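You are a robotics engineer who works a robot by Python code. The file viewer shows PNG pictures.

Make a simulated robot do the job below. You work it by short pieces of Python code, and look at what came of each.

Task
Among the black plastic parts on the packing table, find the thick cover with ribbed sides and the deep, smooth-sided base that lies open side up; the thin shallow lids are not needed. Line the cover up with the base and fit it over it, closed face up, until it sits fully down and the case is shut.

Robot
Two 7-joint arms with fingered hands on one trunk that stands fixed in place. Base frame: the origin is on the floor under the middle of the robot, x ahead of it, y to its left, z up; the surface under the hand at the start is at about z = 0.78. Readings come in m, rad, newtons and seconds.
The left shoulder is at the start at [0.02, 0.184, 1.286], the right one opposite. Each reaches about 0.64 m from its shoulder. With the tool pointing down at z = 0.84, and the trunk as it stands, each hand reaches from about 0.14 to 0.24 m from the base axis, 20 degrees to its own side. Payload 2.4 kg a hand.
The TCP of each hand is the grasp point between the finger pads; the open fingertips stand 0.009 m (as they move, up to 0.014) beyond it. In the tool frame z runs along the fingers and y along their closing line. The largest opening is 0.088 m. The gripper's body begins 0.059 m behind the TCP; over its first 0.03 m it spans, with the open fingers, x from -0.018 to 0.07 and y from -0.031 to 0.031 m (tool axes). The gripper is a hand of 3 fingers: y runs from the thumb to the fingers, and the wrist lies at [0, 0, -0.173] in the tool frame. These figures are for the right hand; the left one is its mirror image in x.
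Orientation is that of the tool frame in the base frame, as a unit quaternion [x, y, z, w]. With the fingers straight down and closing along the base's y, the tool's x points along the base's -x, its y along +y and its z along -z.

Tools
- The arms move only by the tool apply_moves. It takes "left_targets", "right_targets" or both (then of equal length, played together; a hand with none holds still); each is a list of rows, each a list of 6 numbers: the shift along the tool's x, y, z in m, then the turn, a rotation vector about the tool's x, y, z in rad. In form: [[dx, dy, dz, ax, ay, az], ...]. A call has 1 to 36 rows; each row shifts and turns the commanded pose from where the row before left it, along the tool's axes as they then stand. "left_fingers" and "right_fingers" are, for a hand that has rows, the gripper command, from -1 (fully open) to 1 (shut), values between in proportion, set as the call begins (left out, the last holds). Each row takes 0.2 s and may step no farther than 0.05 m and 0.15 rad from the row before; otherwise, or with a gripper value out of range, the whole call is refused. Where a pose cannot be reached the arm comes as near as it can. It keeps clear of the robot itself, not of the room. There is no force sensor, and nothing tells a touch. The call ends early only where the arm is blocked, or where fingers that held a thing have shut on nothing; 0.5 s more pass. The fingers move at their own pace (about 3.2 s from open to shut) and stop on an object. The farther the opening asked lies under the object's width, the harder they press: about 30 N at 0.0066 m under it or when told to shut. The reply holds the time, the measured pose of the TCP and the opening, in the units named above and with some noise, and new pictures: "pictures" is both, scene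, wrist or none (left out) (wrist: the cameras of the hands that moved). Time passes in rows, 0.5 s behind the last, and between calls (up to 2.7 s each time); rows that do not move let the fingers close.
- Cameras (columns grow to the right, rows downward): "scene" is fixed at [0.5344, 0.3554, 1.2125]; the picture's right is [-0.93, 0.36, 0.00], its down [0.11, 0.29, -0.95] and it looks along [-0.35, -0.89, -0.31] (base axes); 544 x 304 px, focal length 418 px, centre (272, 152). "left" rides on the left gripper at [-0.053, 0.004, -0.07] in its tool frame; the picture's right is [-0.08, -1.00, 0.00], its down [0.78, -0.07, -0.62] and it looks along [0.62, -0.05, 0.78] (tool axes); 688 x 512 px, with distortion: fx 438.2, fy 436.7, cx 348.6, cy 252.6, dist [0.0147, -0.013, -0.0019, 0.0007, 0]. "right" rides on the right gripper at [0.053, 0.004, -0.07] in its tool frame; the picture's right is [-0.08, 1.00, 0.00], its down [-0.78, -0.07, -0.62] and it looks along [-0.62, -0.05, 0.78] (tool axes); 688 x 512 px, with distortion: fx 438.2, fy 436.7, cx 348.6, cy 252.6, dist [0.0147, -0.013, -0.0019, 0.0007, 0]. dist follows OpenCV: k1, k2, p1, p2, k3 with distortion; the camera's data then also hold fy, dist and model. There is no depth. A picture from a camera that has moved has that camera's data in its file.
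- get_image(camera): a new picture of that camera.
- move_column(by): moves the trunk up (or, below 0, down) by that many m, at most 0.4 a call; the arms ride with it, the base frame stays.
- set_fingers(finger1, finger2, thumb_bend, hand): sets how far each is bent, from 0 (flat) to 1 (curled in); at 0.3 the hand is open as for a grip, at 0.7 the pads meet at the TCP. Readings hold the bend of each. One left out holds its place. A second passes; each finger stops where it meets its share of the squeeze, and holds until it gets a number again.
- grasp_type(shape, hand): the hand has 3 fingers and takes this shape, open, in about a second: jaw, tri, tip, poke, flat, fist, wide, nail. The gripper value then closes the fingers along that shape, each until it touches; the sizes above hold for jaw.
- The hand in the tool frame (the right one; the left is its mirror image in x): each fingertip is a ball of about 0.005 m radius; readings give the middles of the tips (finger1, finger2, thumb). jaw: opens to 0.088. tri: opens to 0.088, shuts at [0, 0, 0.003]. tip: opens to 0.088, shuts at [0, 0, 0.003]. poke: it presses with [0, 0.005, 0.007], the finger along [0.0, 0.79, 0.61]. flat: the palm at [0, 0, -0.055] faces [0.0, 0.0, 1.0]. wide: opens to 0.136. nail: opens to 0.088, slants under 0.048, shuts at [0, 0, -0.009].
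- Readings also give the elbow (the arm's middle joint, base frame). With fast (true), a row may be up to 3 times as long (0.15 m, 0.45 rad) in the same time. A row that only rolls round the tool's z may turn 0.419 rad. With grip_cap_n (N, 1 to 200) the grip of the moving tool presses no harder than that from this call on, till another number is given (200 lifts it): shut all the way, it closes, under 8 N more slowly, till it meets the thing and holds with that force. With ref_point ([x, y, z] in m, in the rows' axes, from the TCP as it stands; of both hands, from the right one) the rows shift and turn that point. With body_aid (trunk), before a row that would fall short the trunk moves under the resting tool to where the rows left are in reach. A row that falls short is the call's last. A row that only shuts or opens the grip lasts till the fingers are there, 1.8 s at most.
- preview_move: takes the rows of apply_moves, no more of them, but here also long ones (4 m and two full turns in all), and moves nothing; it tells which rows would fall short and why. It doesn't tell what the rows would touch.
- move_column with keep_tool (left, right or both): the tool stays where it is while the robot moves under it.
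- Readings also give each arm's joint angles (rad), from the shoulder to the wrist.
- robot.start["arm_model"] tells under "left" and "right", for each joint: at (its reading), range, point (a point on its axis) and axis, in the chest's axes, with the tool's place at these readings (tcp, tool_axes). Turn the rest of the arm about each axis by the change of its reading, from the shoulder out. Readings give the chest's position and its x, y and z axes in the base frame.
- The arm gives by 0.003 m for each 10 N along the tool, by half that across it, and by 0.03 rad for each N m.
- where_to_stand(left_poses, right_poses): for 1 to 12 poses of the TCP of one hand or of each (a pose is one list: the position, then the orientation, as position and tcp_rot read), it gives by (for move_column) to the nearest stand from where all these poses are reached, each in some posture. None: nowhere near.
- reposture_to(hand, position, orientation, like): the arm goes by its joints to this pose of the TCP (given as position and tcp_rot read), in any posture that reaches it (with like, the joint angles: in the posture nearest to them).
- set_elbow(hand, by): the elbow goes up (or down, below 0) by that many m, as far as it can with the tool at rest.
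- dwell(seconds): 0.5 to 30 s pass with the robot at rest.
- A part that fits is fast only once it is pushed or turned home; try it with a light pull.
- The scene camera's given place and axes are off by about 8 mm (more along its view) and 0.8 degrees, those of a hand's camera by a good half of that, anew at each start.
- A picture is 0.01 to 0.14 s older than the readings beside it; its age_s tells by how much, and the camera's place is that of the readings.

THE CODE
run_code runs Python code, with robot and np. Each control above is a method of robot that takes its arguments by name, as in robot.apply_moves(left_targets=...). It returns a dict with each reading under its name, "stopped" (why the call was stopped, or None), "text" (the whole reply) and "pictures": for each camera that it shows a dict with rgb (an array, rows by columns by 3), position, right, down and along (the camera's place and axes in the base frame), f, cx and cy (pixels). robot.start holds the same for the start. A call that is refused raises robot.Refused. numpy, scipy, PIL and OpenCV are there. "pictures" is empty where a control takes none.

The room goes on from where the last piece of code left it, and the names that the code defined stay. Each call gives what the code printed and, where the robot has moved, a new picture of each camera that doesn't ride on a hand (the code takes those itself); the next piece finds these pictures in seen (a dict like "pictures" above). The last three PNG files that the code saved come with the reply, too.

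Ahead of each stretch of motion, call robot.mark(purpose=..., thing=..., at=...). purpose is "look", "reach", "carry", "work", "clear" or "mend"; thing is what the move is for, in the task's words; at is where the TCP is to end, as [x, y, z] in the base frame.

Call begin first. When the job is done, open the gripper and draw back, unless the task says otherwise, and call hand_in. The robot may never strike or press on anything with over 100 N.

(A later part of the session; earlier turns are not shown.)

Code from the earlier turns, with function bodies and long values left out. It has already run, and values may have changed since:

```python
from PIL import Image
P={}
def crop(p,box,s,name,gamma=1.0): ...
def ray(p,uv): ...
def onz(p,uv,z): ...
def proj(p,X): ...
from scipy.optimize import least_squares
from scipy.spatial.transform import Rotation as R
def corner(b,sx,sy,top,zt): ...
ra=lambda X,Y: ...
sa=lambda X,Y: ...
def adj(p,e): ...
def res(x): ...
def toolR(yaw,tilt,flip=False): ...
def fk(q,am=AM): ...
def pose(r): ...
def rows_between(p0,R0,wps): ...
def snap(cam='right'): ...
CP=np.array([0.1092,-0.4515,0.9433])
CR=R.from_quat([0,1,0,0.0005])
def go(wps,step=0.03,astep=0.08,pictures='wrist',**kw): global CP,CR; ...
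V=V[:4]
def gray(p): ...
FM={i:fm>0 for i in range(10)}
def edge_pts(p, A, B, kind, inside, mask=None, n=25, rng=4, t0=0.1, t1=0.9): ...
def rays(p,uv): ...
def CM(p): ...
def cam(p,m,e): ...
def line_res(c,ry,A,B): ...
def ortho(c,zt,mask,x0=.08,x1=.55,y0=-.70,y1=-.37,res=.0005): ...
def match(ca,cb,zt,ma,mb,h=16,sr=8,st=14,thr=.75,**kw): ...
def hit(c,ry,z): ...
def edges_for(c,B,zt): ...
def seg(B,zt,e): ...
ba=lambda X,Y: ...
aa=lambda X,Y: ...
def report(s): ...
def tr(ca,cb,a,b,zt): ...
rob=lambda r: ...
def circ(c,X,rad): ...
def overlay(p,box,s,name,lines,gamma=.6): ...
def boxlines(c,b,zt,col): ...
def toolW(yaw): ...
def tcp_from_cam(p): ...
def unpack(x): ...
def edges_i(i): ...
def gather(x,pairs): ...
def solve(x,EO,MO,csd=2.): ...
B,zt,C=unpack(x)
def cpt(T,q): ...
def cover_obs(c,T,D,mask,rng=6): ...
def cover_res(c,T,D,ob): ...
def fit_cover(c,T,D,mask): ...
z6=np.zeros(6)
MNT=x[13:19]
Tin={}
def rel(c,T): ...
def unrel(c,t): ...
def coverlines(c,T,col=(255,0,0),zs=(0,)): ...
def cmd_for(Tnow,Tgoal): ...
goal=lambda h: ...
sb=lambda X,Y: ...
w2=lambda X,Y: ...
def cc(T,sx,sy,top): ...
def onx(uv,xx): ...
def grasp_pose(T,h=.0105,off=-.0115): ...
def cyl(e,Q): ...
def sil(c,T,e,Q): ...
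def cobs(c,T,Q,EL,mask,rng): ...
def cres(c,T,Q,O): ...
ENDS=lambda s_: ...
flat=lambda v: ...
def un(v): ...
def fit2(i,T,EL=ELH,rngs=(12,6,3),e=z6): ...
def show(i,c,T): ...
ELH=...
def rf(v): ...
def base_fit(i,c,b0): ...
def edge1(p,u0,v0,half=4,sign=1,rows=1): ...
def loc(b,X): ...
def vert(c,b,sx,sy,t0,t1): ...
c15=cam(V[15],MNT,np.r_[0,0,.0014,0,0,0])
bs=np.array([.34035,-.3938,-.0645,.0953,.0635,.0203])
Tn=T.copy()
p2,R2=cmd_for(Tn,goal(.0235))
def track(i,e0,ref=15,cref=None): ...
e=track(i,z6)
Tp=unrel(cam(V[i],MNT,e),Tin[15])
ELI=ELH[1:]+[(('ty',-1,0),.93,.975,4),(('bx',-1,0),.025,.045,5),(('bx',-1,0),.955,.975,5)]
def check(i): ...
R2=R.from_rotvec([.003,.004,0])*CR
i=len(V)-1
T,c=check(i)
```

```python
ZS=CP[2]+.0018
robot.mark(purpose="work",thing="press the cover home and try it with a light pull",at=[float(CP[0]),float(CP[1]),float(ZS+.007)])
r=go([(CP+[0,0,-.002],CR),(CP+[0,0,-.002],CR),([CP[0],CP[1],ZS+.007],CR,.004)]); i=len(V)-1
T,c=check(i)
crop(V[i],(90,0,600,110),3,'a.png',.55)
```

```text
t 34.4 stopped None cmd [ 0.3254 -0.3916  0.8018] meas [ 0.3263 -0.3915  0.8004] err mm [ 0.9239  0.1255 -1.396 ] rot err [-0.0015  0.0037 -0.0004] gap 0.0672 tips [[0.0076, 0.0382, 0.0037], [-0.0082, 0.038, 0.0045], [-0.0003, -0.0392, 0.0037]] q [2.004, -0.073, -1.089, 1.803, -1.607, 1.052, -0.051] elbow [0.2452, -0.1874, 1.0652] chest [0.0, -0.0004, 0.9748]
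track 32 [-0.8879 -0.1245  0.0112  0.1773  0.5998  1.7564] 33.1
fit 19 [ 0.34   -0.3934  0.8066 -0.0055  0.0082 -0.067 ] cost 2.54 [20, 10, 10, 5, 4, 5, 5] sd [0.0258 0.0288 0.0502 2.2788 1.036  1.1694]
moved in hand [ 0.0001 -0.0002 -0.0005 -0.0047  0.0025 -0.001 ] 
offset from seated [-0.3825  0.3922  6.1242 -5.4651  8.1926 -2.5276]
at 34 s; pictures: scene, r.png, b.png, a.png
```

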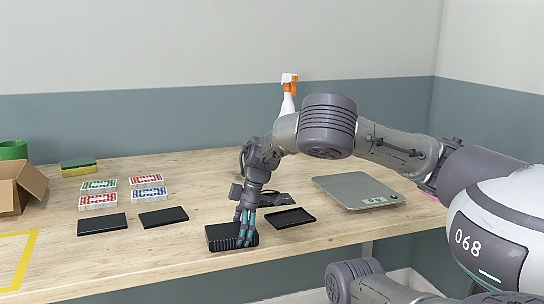

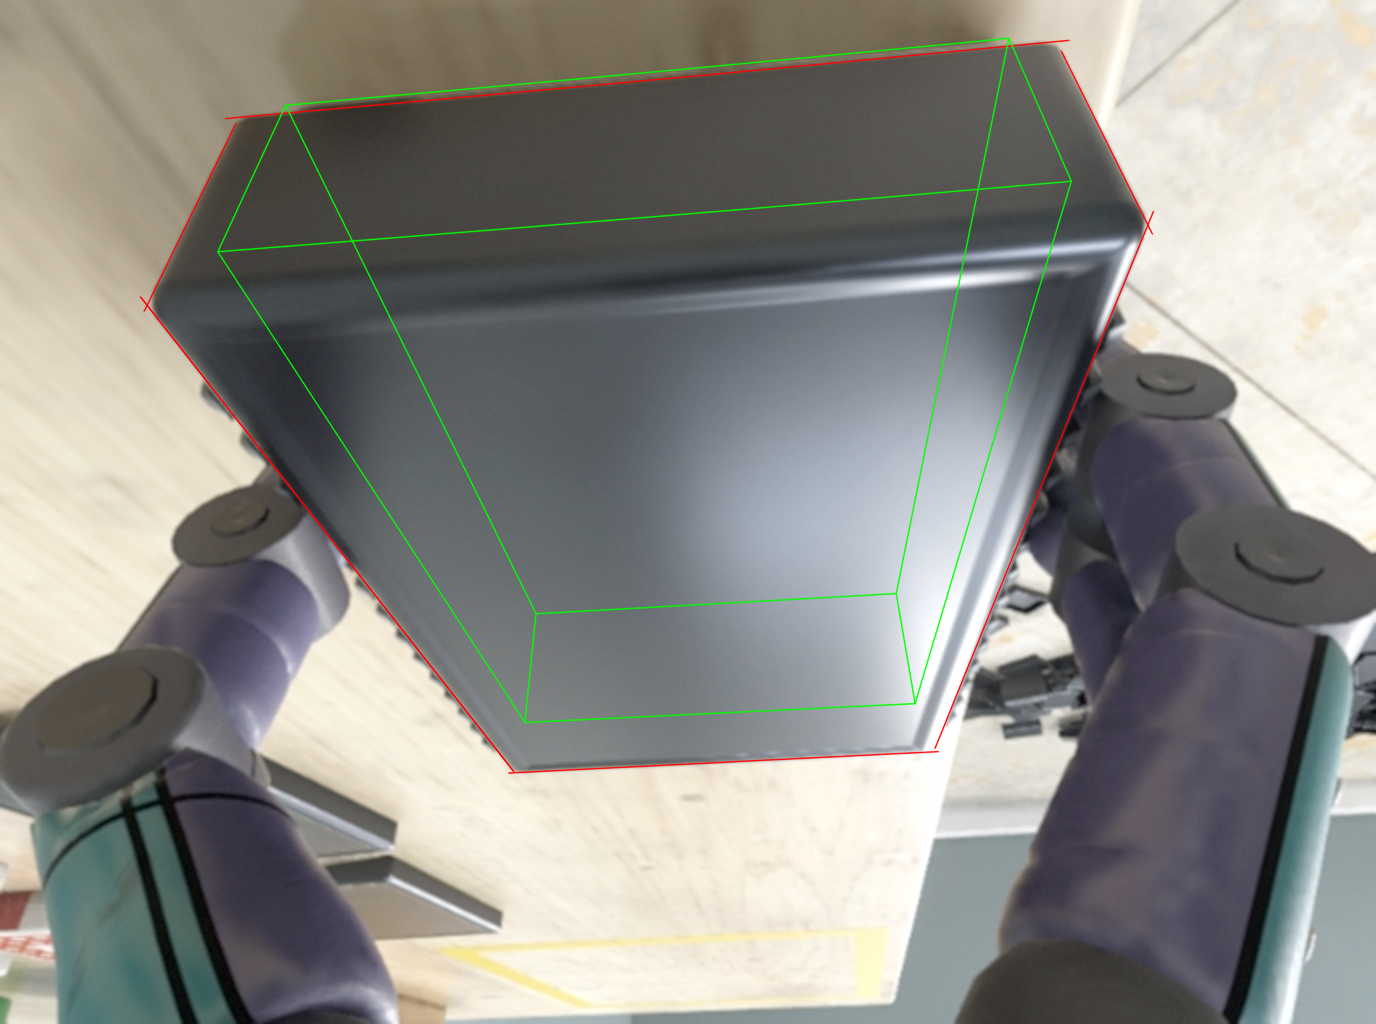

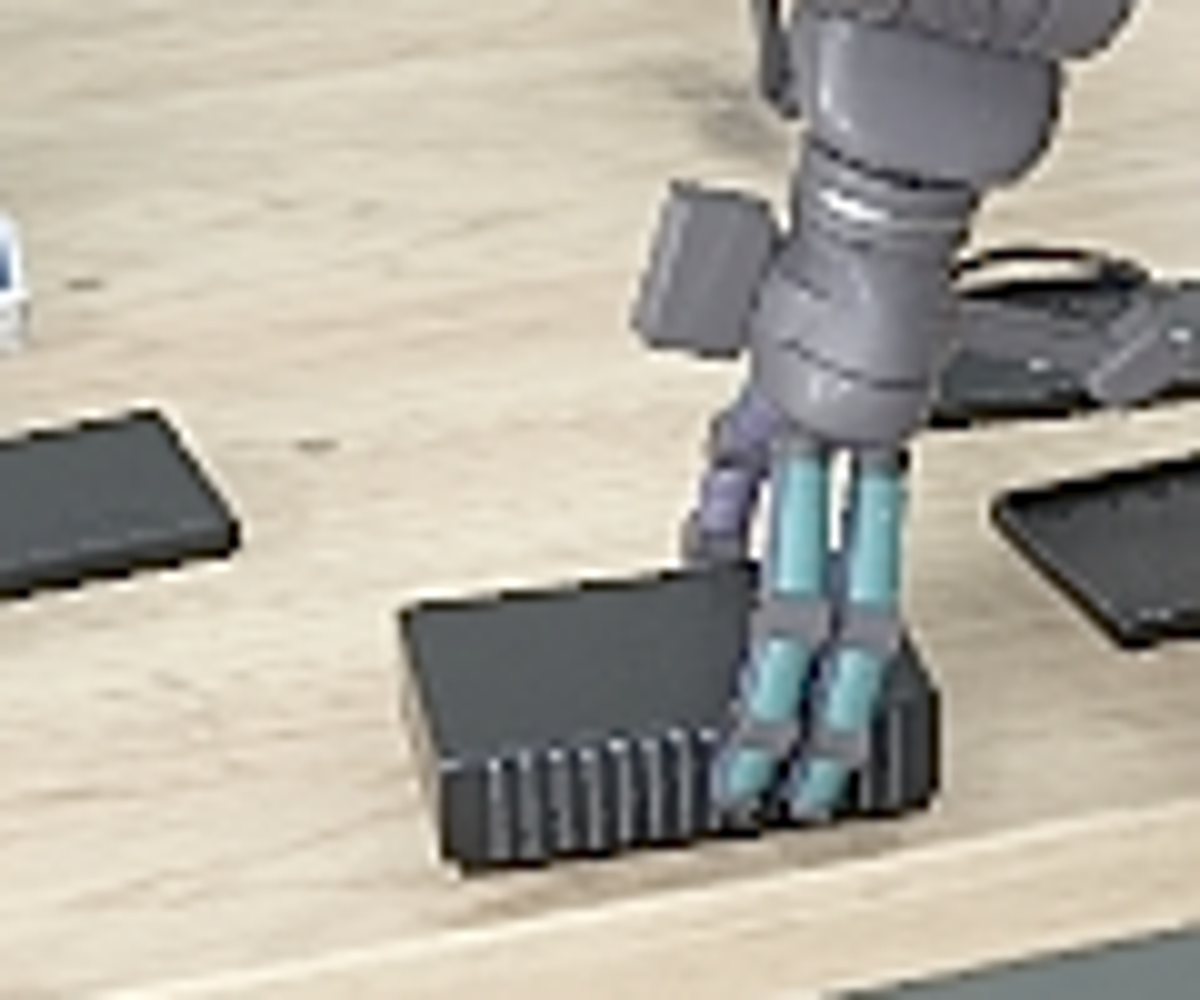

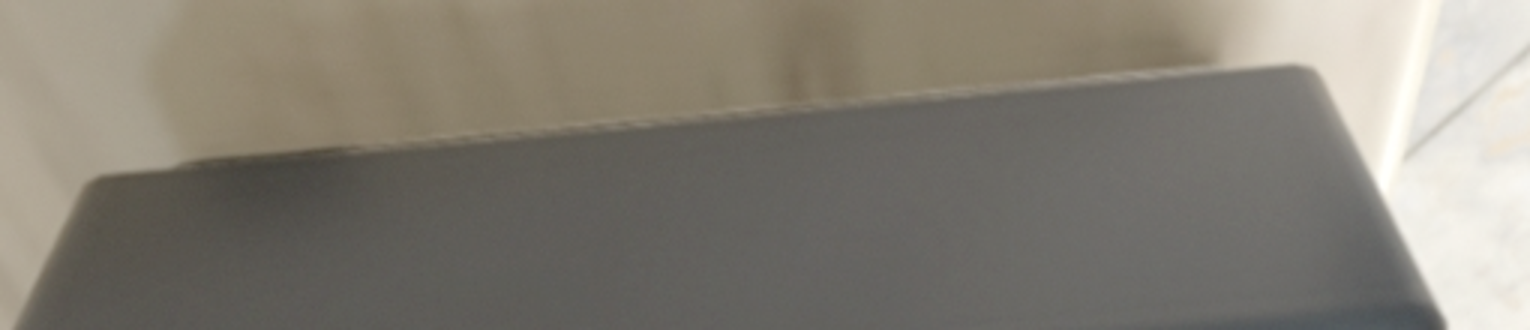

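```python
d=np.array([.323-.34035,-.444+.3938,0]); Pe=np.array([CP[0],CP[1],ZS])+d
robot.mark(purpose="mend",thing="slide the case back from the table edge",at=list(map(float,Pe)))
R2=R.from_rotvec([.002,-.004,.03])*CR
r=go([(Pe+[0,0,.003],R2,.009)],pictures='none')
robot.mark(purpose="work",thing="press the cover fully down on the base",at=list(map(float,Pe)))
if not r['stopped'] and r['right_finger_gap']>.064:
    r=go([(Pe+[0,0,-.005],R2,.003)]); i=len(V)-1
    bs=np.r_[.323,-.444,-.035,bs[3:]]
    Tp=unrel(cam(V[i],MNT,z6),Tin[18]); T,c=fit2(i,Tp,ELI,rngs=(6,2.5)); print('moved in hand',T-Tp,'\noffset from seated',(T-goal(0))*1e3); show(i,c,T)
```

```text
t 36.0 stopped None cmd [ 0.308  -0.4418  0.7978] meas [ 0.3075 -0.4412  0.7975] err mm [-0.5261  0.6255 -0.296 ] rot err [-0.0036 -0.0001 -0.0041] gap 0.0672 tips [[0.0076, 0.0382, 0.0037], [-0.0082, 0.038, 0.0045], [-0.0003, -0.0392, 0.0037]] q [1.977, 0.126, -1.134, 1.672, -1.639, 1.093, -0.148] elbow [0.2398, -0.2376, 1.0572] chest [0.0, -0.0005, 0.9748]
t 36.9 stopped None cmd [ 0.308  -0.4418  0.7898] meas [ 0.3086 -0.4418  0.7922] err mm [0.5739 0.0255 2.404 ] rot err [-0.0037 -0.0044 -0.0041] gap 0.0669 tips [[0.0076, 0.0382, 0.0037], [-0.0082, 0.038, 0.0045], [-0.0003, -0.0392, 0.0037]] q [1.967, 0.133, -1.126, 1.667, -1.628, 1.086, -0.155] elbow [0.2403, -0.2409, 1.0549] chest [0.0002, 0.0012, 0.9732]
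fit 20 [ 0.3243 -0.442   0.8008  0.0006  0.0016 -0.0457] cost 2.76 [20, 10, 10, 5, 4, 5, 5] sd [0.0268 0.0283 0.049  2.2392 0.9877 1.1922]
moved in hand [ 0.0001 -0.0001  0.0009  0.002   0.008  -0.0013] 
offset from seated [  1.2631   2.0367   0.3353   0.5857   1.6416 -10.7174]
at 37 s; pictures: scene, r.png, b.png
```

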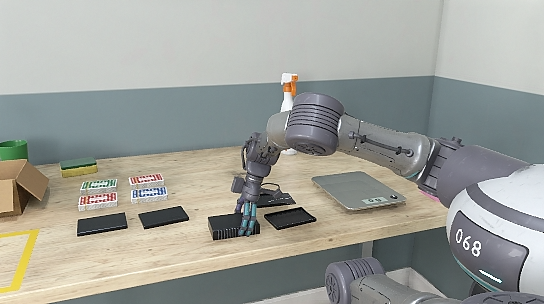

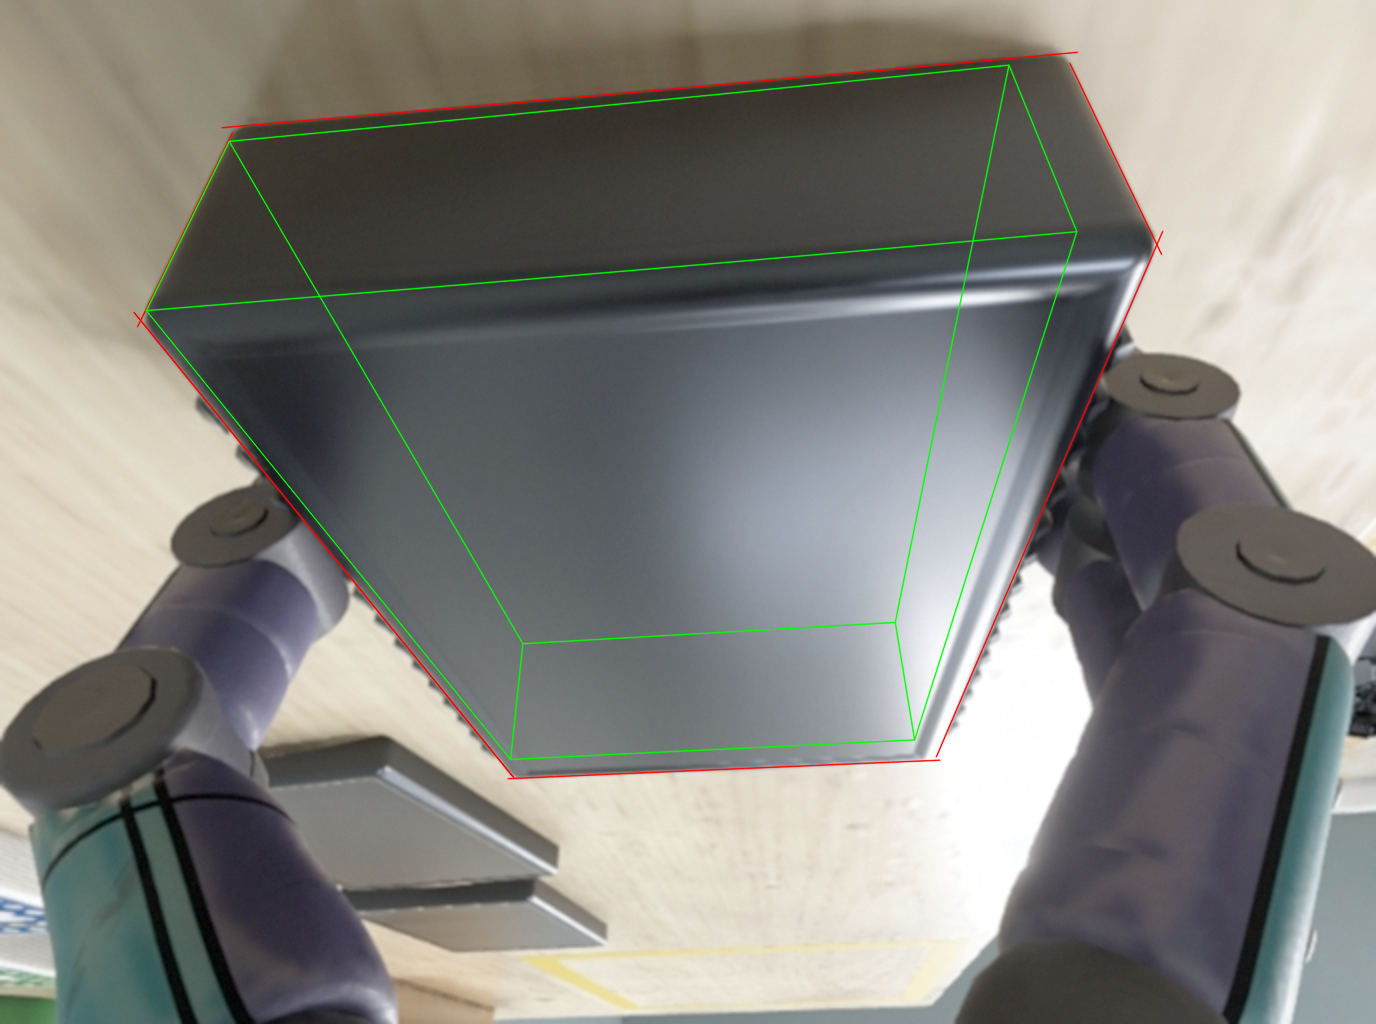

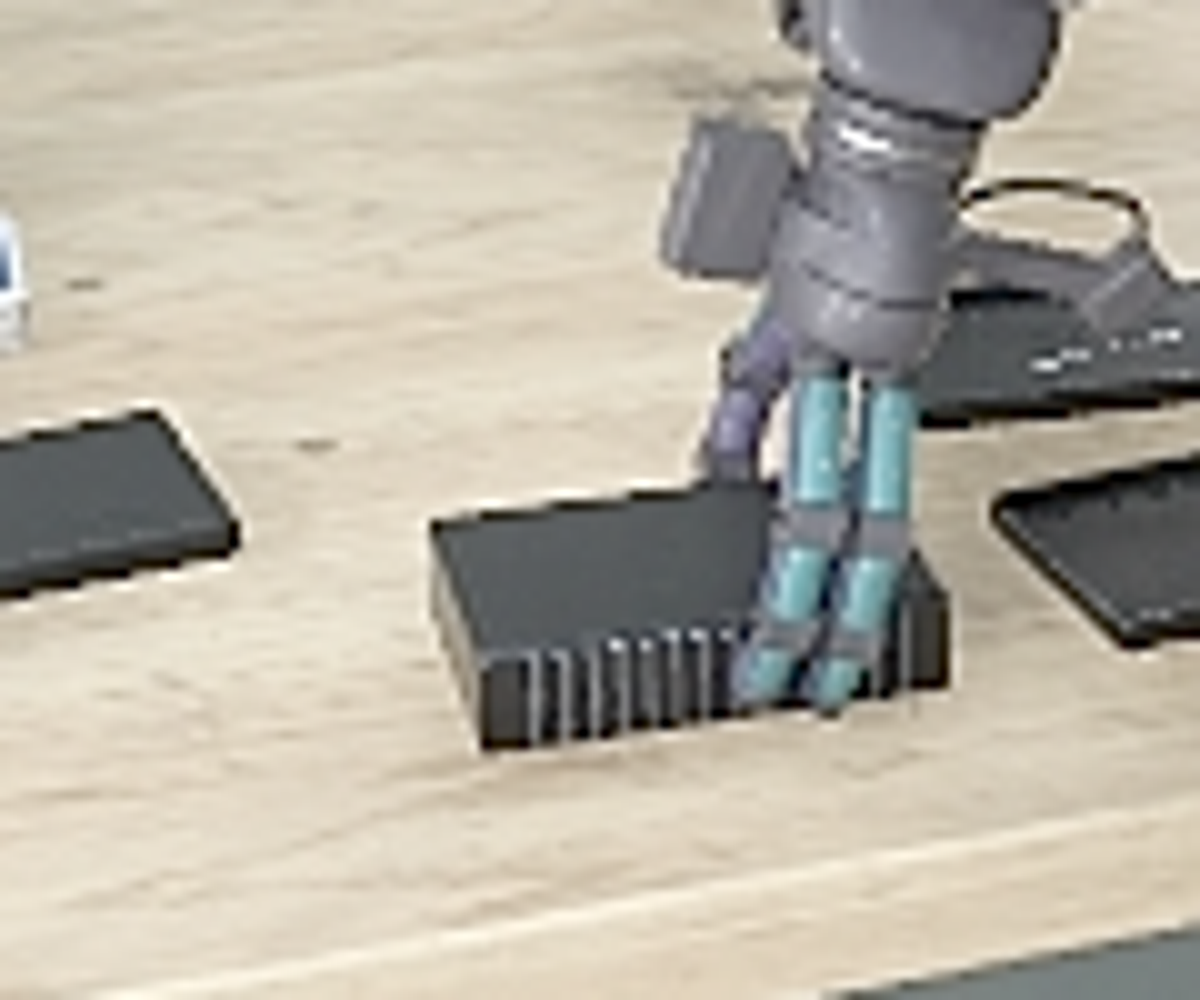

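```python
Pc=CP+[-.05,0,.12]
robot.mark(purpose="clear",thing="shut case",at=list(map(float,Pc)))
r=go([(CP+[0,0,.003],CR,.0015)],right_fingers=-1.0,pictures='none')
if r['right_finger_gap']>.078:
    r=go([(CP+[-.005,0,.03],CR,.016),(Pc,CR,.03)]); i=len(V)-1; FM[i]=FM[0]
    Tf,c=fit2(i,T,[(('bx',-1,0),.06,.94,20),(('tx',1,0),.08,.92,20),(('v',-1,-1),.15,.8,8),(('v',-1,1),.15,.8,8)]+ENDS(-1)+ENDS(1),rngs=(6,3))
    print('edge over table mm',(Tf[2]-.0207-zt)*1e3,'tilt deg',np.degrees(Tf[3:5]))
    crop(V[i],(0,0,688,512),2,'r.png',.8)
    sc=snap('scene'); a=Image.fromarray(np.vstack([P['scene']['rgb'][130:270,0:480],sc['rgb'][130:270,0:480]])); a.resize((a.width*3,a.height*3),Image.BICUBIC).save('b.png')
```

```text
t 37.7 stopped None cmd [ 0.308  -0.4418  0.7928] meas [ 0.308  -0.4416  0.7916] err mm [-0.0261  0.2255 -1.196 ] rot err [-0.0016 -0.0002 -0.0038] gap 0.0697 tips [[0.0078, 0.0397, 0.0036], [-0.0083, 0.0407, 0.0047], [-0.0002, -0.0405, 0.0035]] q [1.969, 0.133, -1.126, 1.67, -1.628, 1.086, -0.157] elbow [0.2402, -0.2381, 1.057] chest [0.0005, 0.0007, 0.9731]
at 38 s; pictures: scene
```

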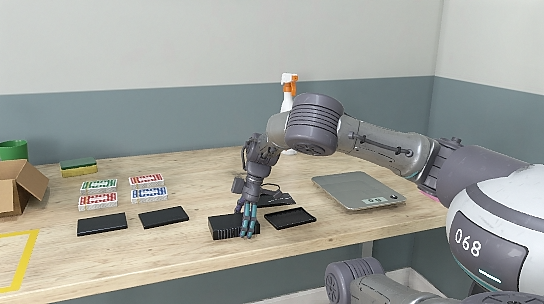

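```python
r=go([(CP,CR)],right_fingers=-1.0,pictures='none')
if r['right_finger_gap']>.078:
    r=go([(CP+[-.005,0,.03],CR,.016),(Pc,CR,.03)]); i=len(V)-1; FM[i]=FM[0]
    Tf,c=fit2(i,T,[(('bx',-1,0),.06,.94,20),(('tx',1,0),.08,.92,20),(('v',-1,-1),.15,.8,8),(('v',-1,1),.15,.8,8)]+ENDS(-1)+ENDS(1),rngs=(6,3))
    print('edge over table mm',(Tf[2]-.0207-zt)*1e3,'tilt deg',np.degrees(Tf[3:5]))
    crop(V[i],(0,0,688,512),2,'r.png',.8)
    sc=snap('scene'); a=Image.fromarray(np.vstack([P['scene']['rgb'][130:270,0:480],sc['rgb'][130:270,0:480]])); a.resize((a.width*3,a.height*3),Image.BICUBIC).save('b.png')
```

```text
t 38.5 stopped None cmd [ 0.308  -0.4418  0.7928] meas [ 0.3082 -0.4417  0.7913] err mm [ 0.1739  0.1255 -1.496 ] rot err [-0.0036 -0.0001 -0.0041] gap 0.0874 tips [[0.0079, 0.0487, 0.0047], [-0.008, 0.049, 0.0046], [0.0, -0.0502, 0.0035]] q [1.967, 0.133, -1.124, 1.67, -1.627, 1.084, -0.159] elbow [0.2411, -0.2403, 1.0554] chest [0.0006, 0.0007, 0.9731]
t 40.1 stopped None cmd [ 0.258  -0.4418  0.9098] meas [ 0.2568 -0.442   0.9096] err mm [-1.2261 -0.1745 -0.196 ] rot err [-0.0036 -0.0001 -0.0041] gap 0.0874 tips [[0.0079, 0.0487, 0.0047], [-0.008, 0.049, 0.0046], [0.0, -0.0502, 0.0035]] q [2.244, 0.045, -1.417, 1.782, -1.909, 1.314, -0.148] elbow [0.2082, -0.2197, 1.1224] chest [0.0005, 0.0007, 0.9731]
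fit 21 [ 0.3229 -0.4441  0.7998 -0.0031  0.0036 -0.0436] cost 6.14 [17, 20, 8, 8, 4, 4, 4, 4] sd [0.1098 0.0646 0.1723 6.3506 2.9618 1.0976]
edge over table mm -0.6585965440032426 tilt deg [-0.1769  0.2059]
at 40 s; pictures: scene, r.png, b.png
```

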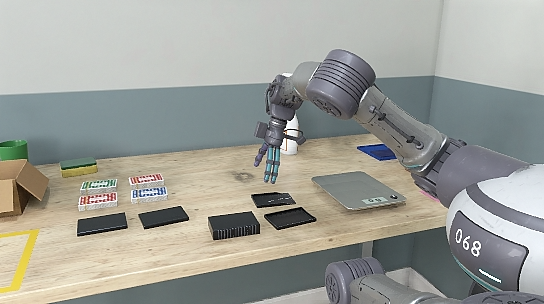

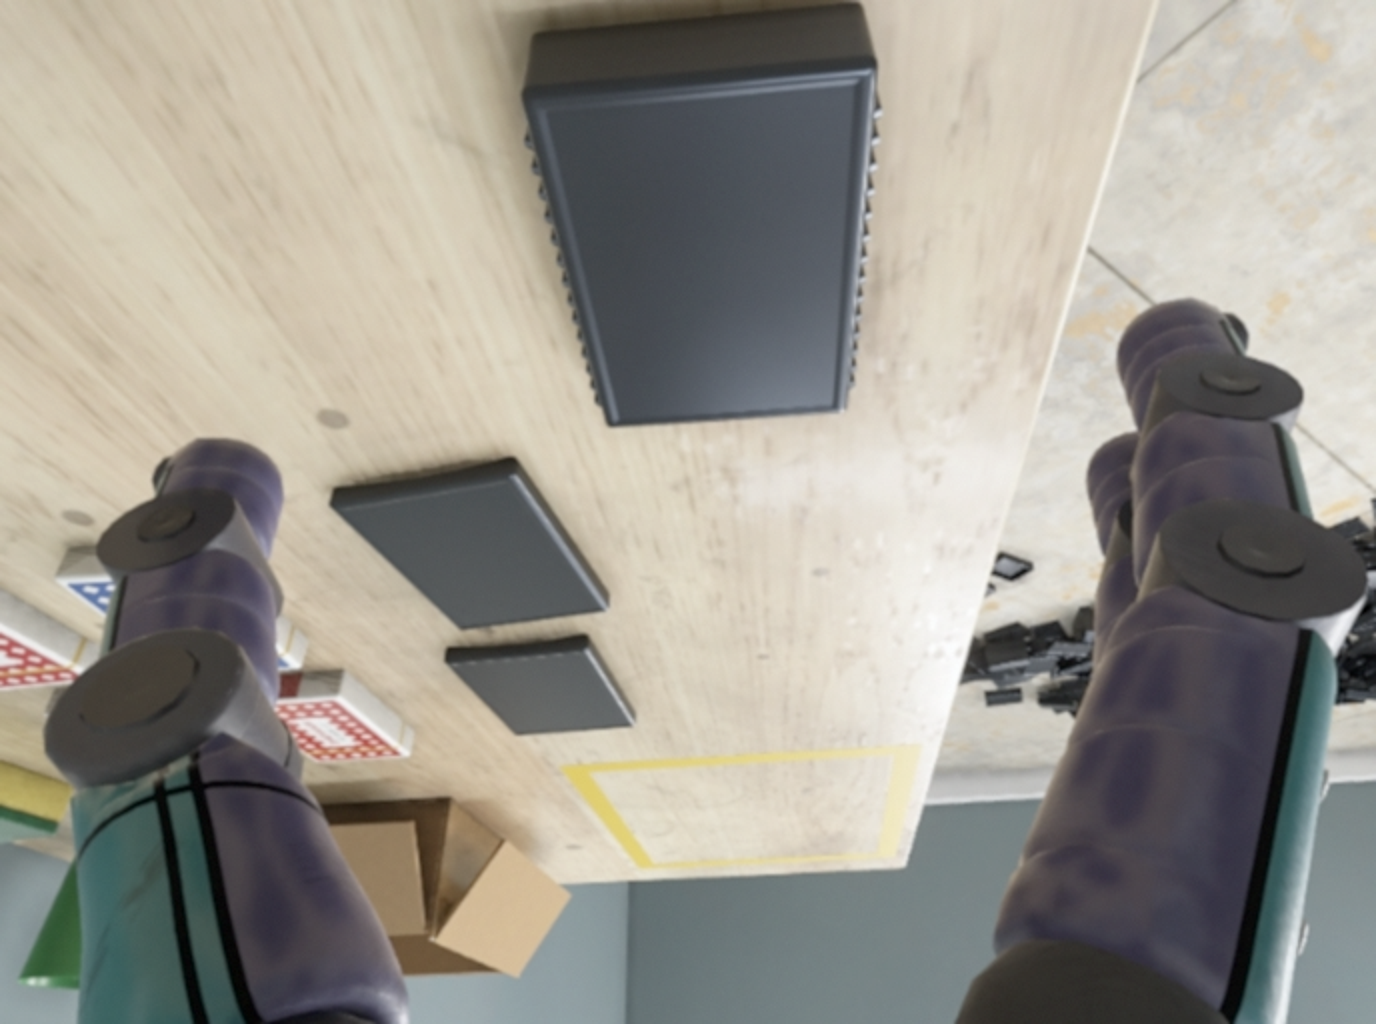

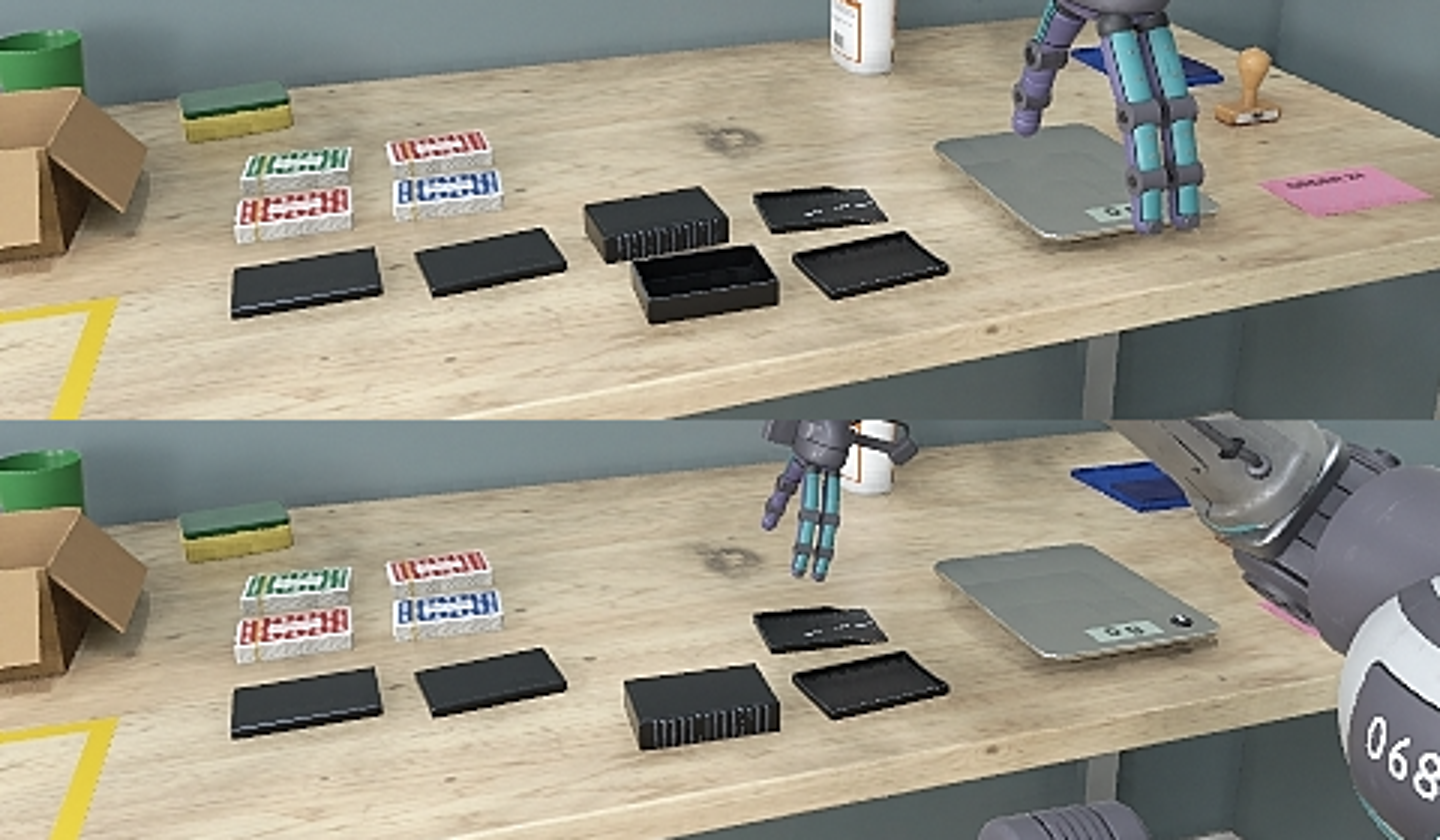

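Request:
hand_in()

```text
Handed in.
```

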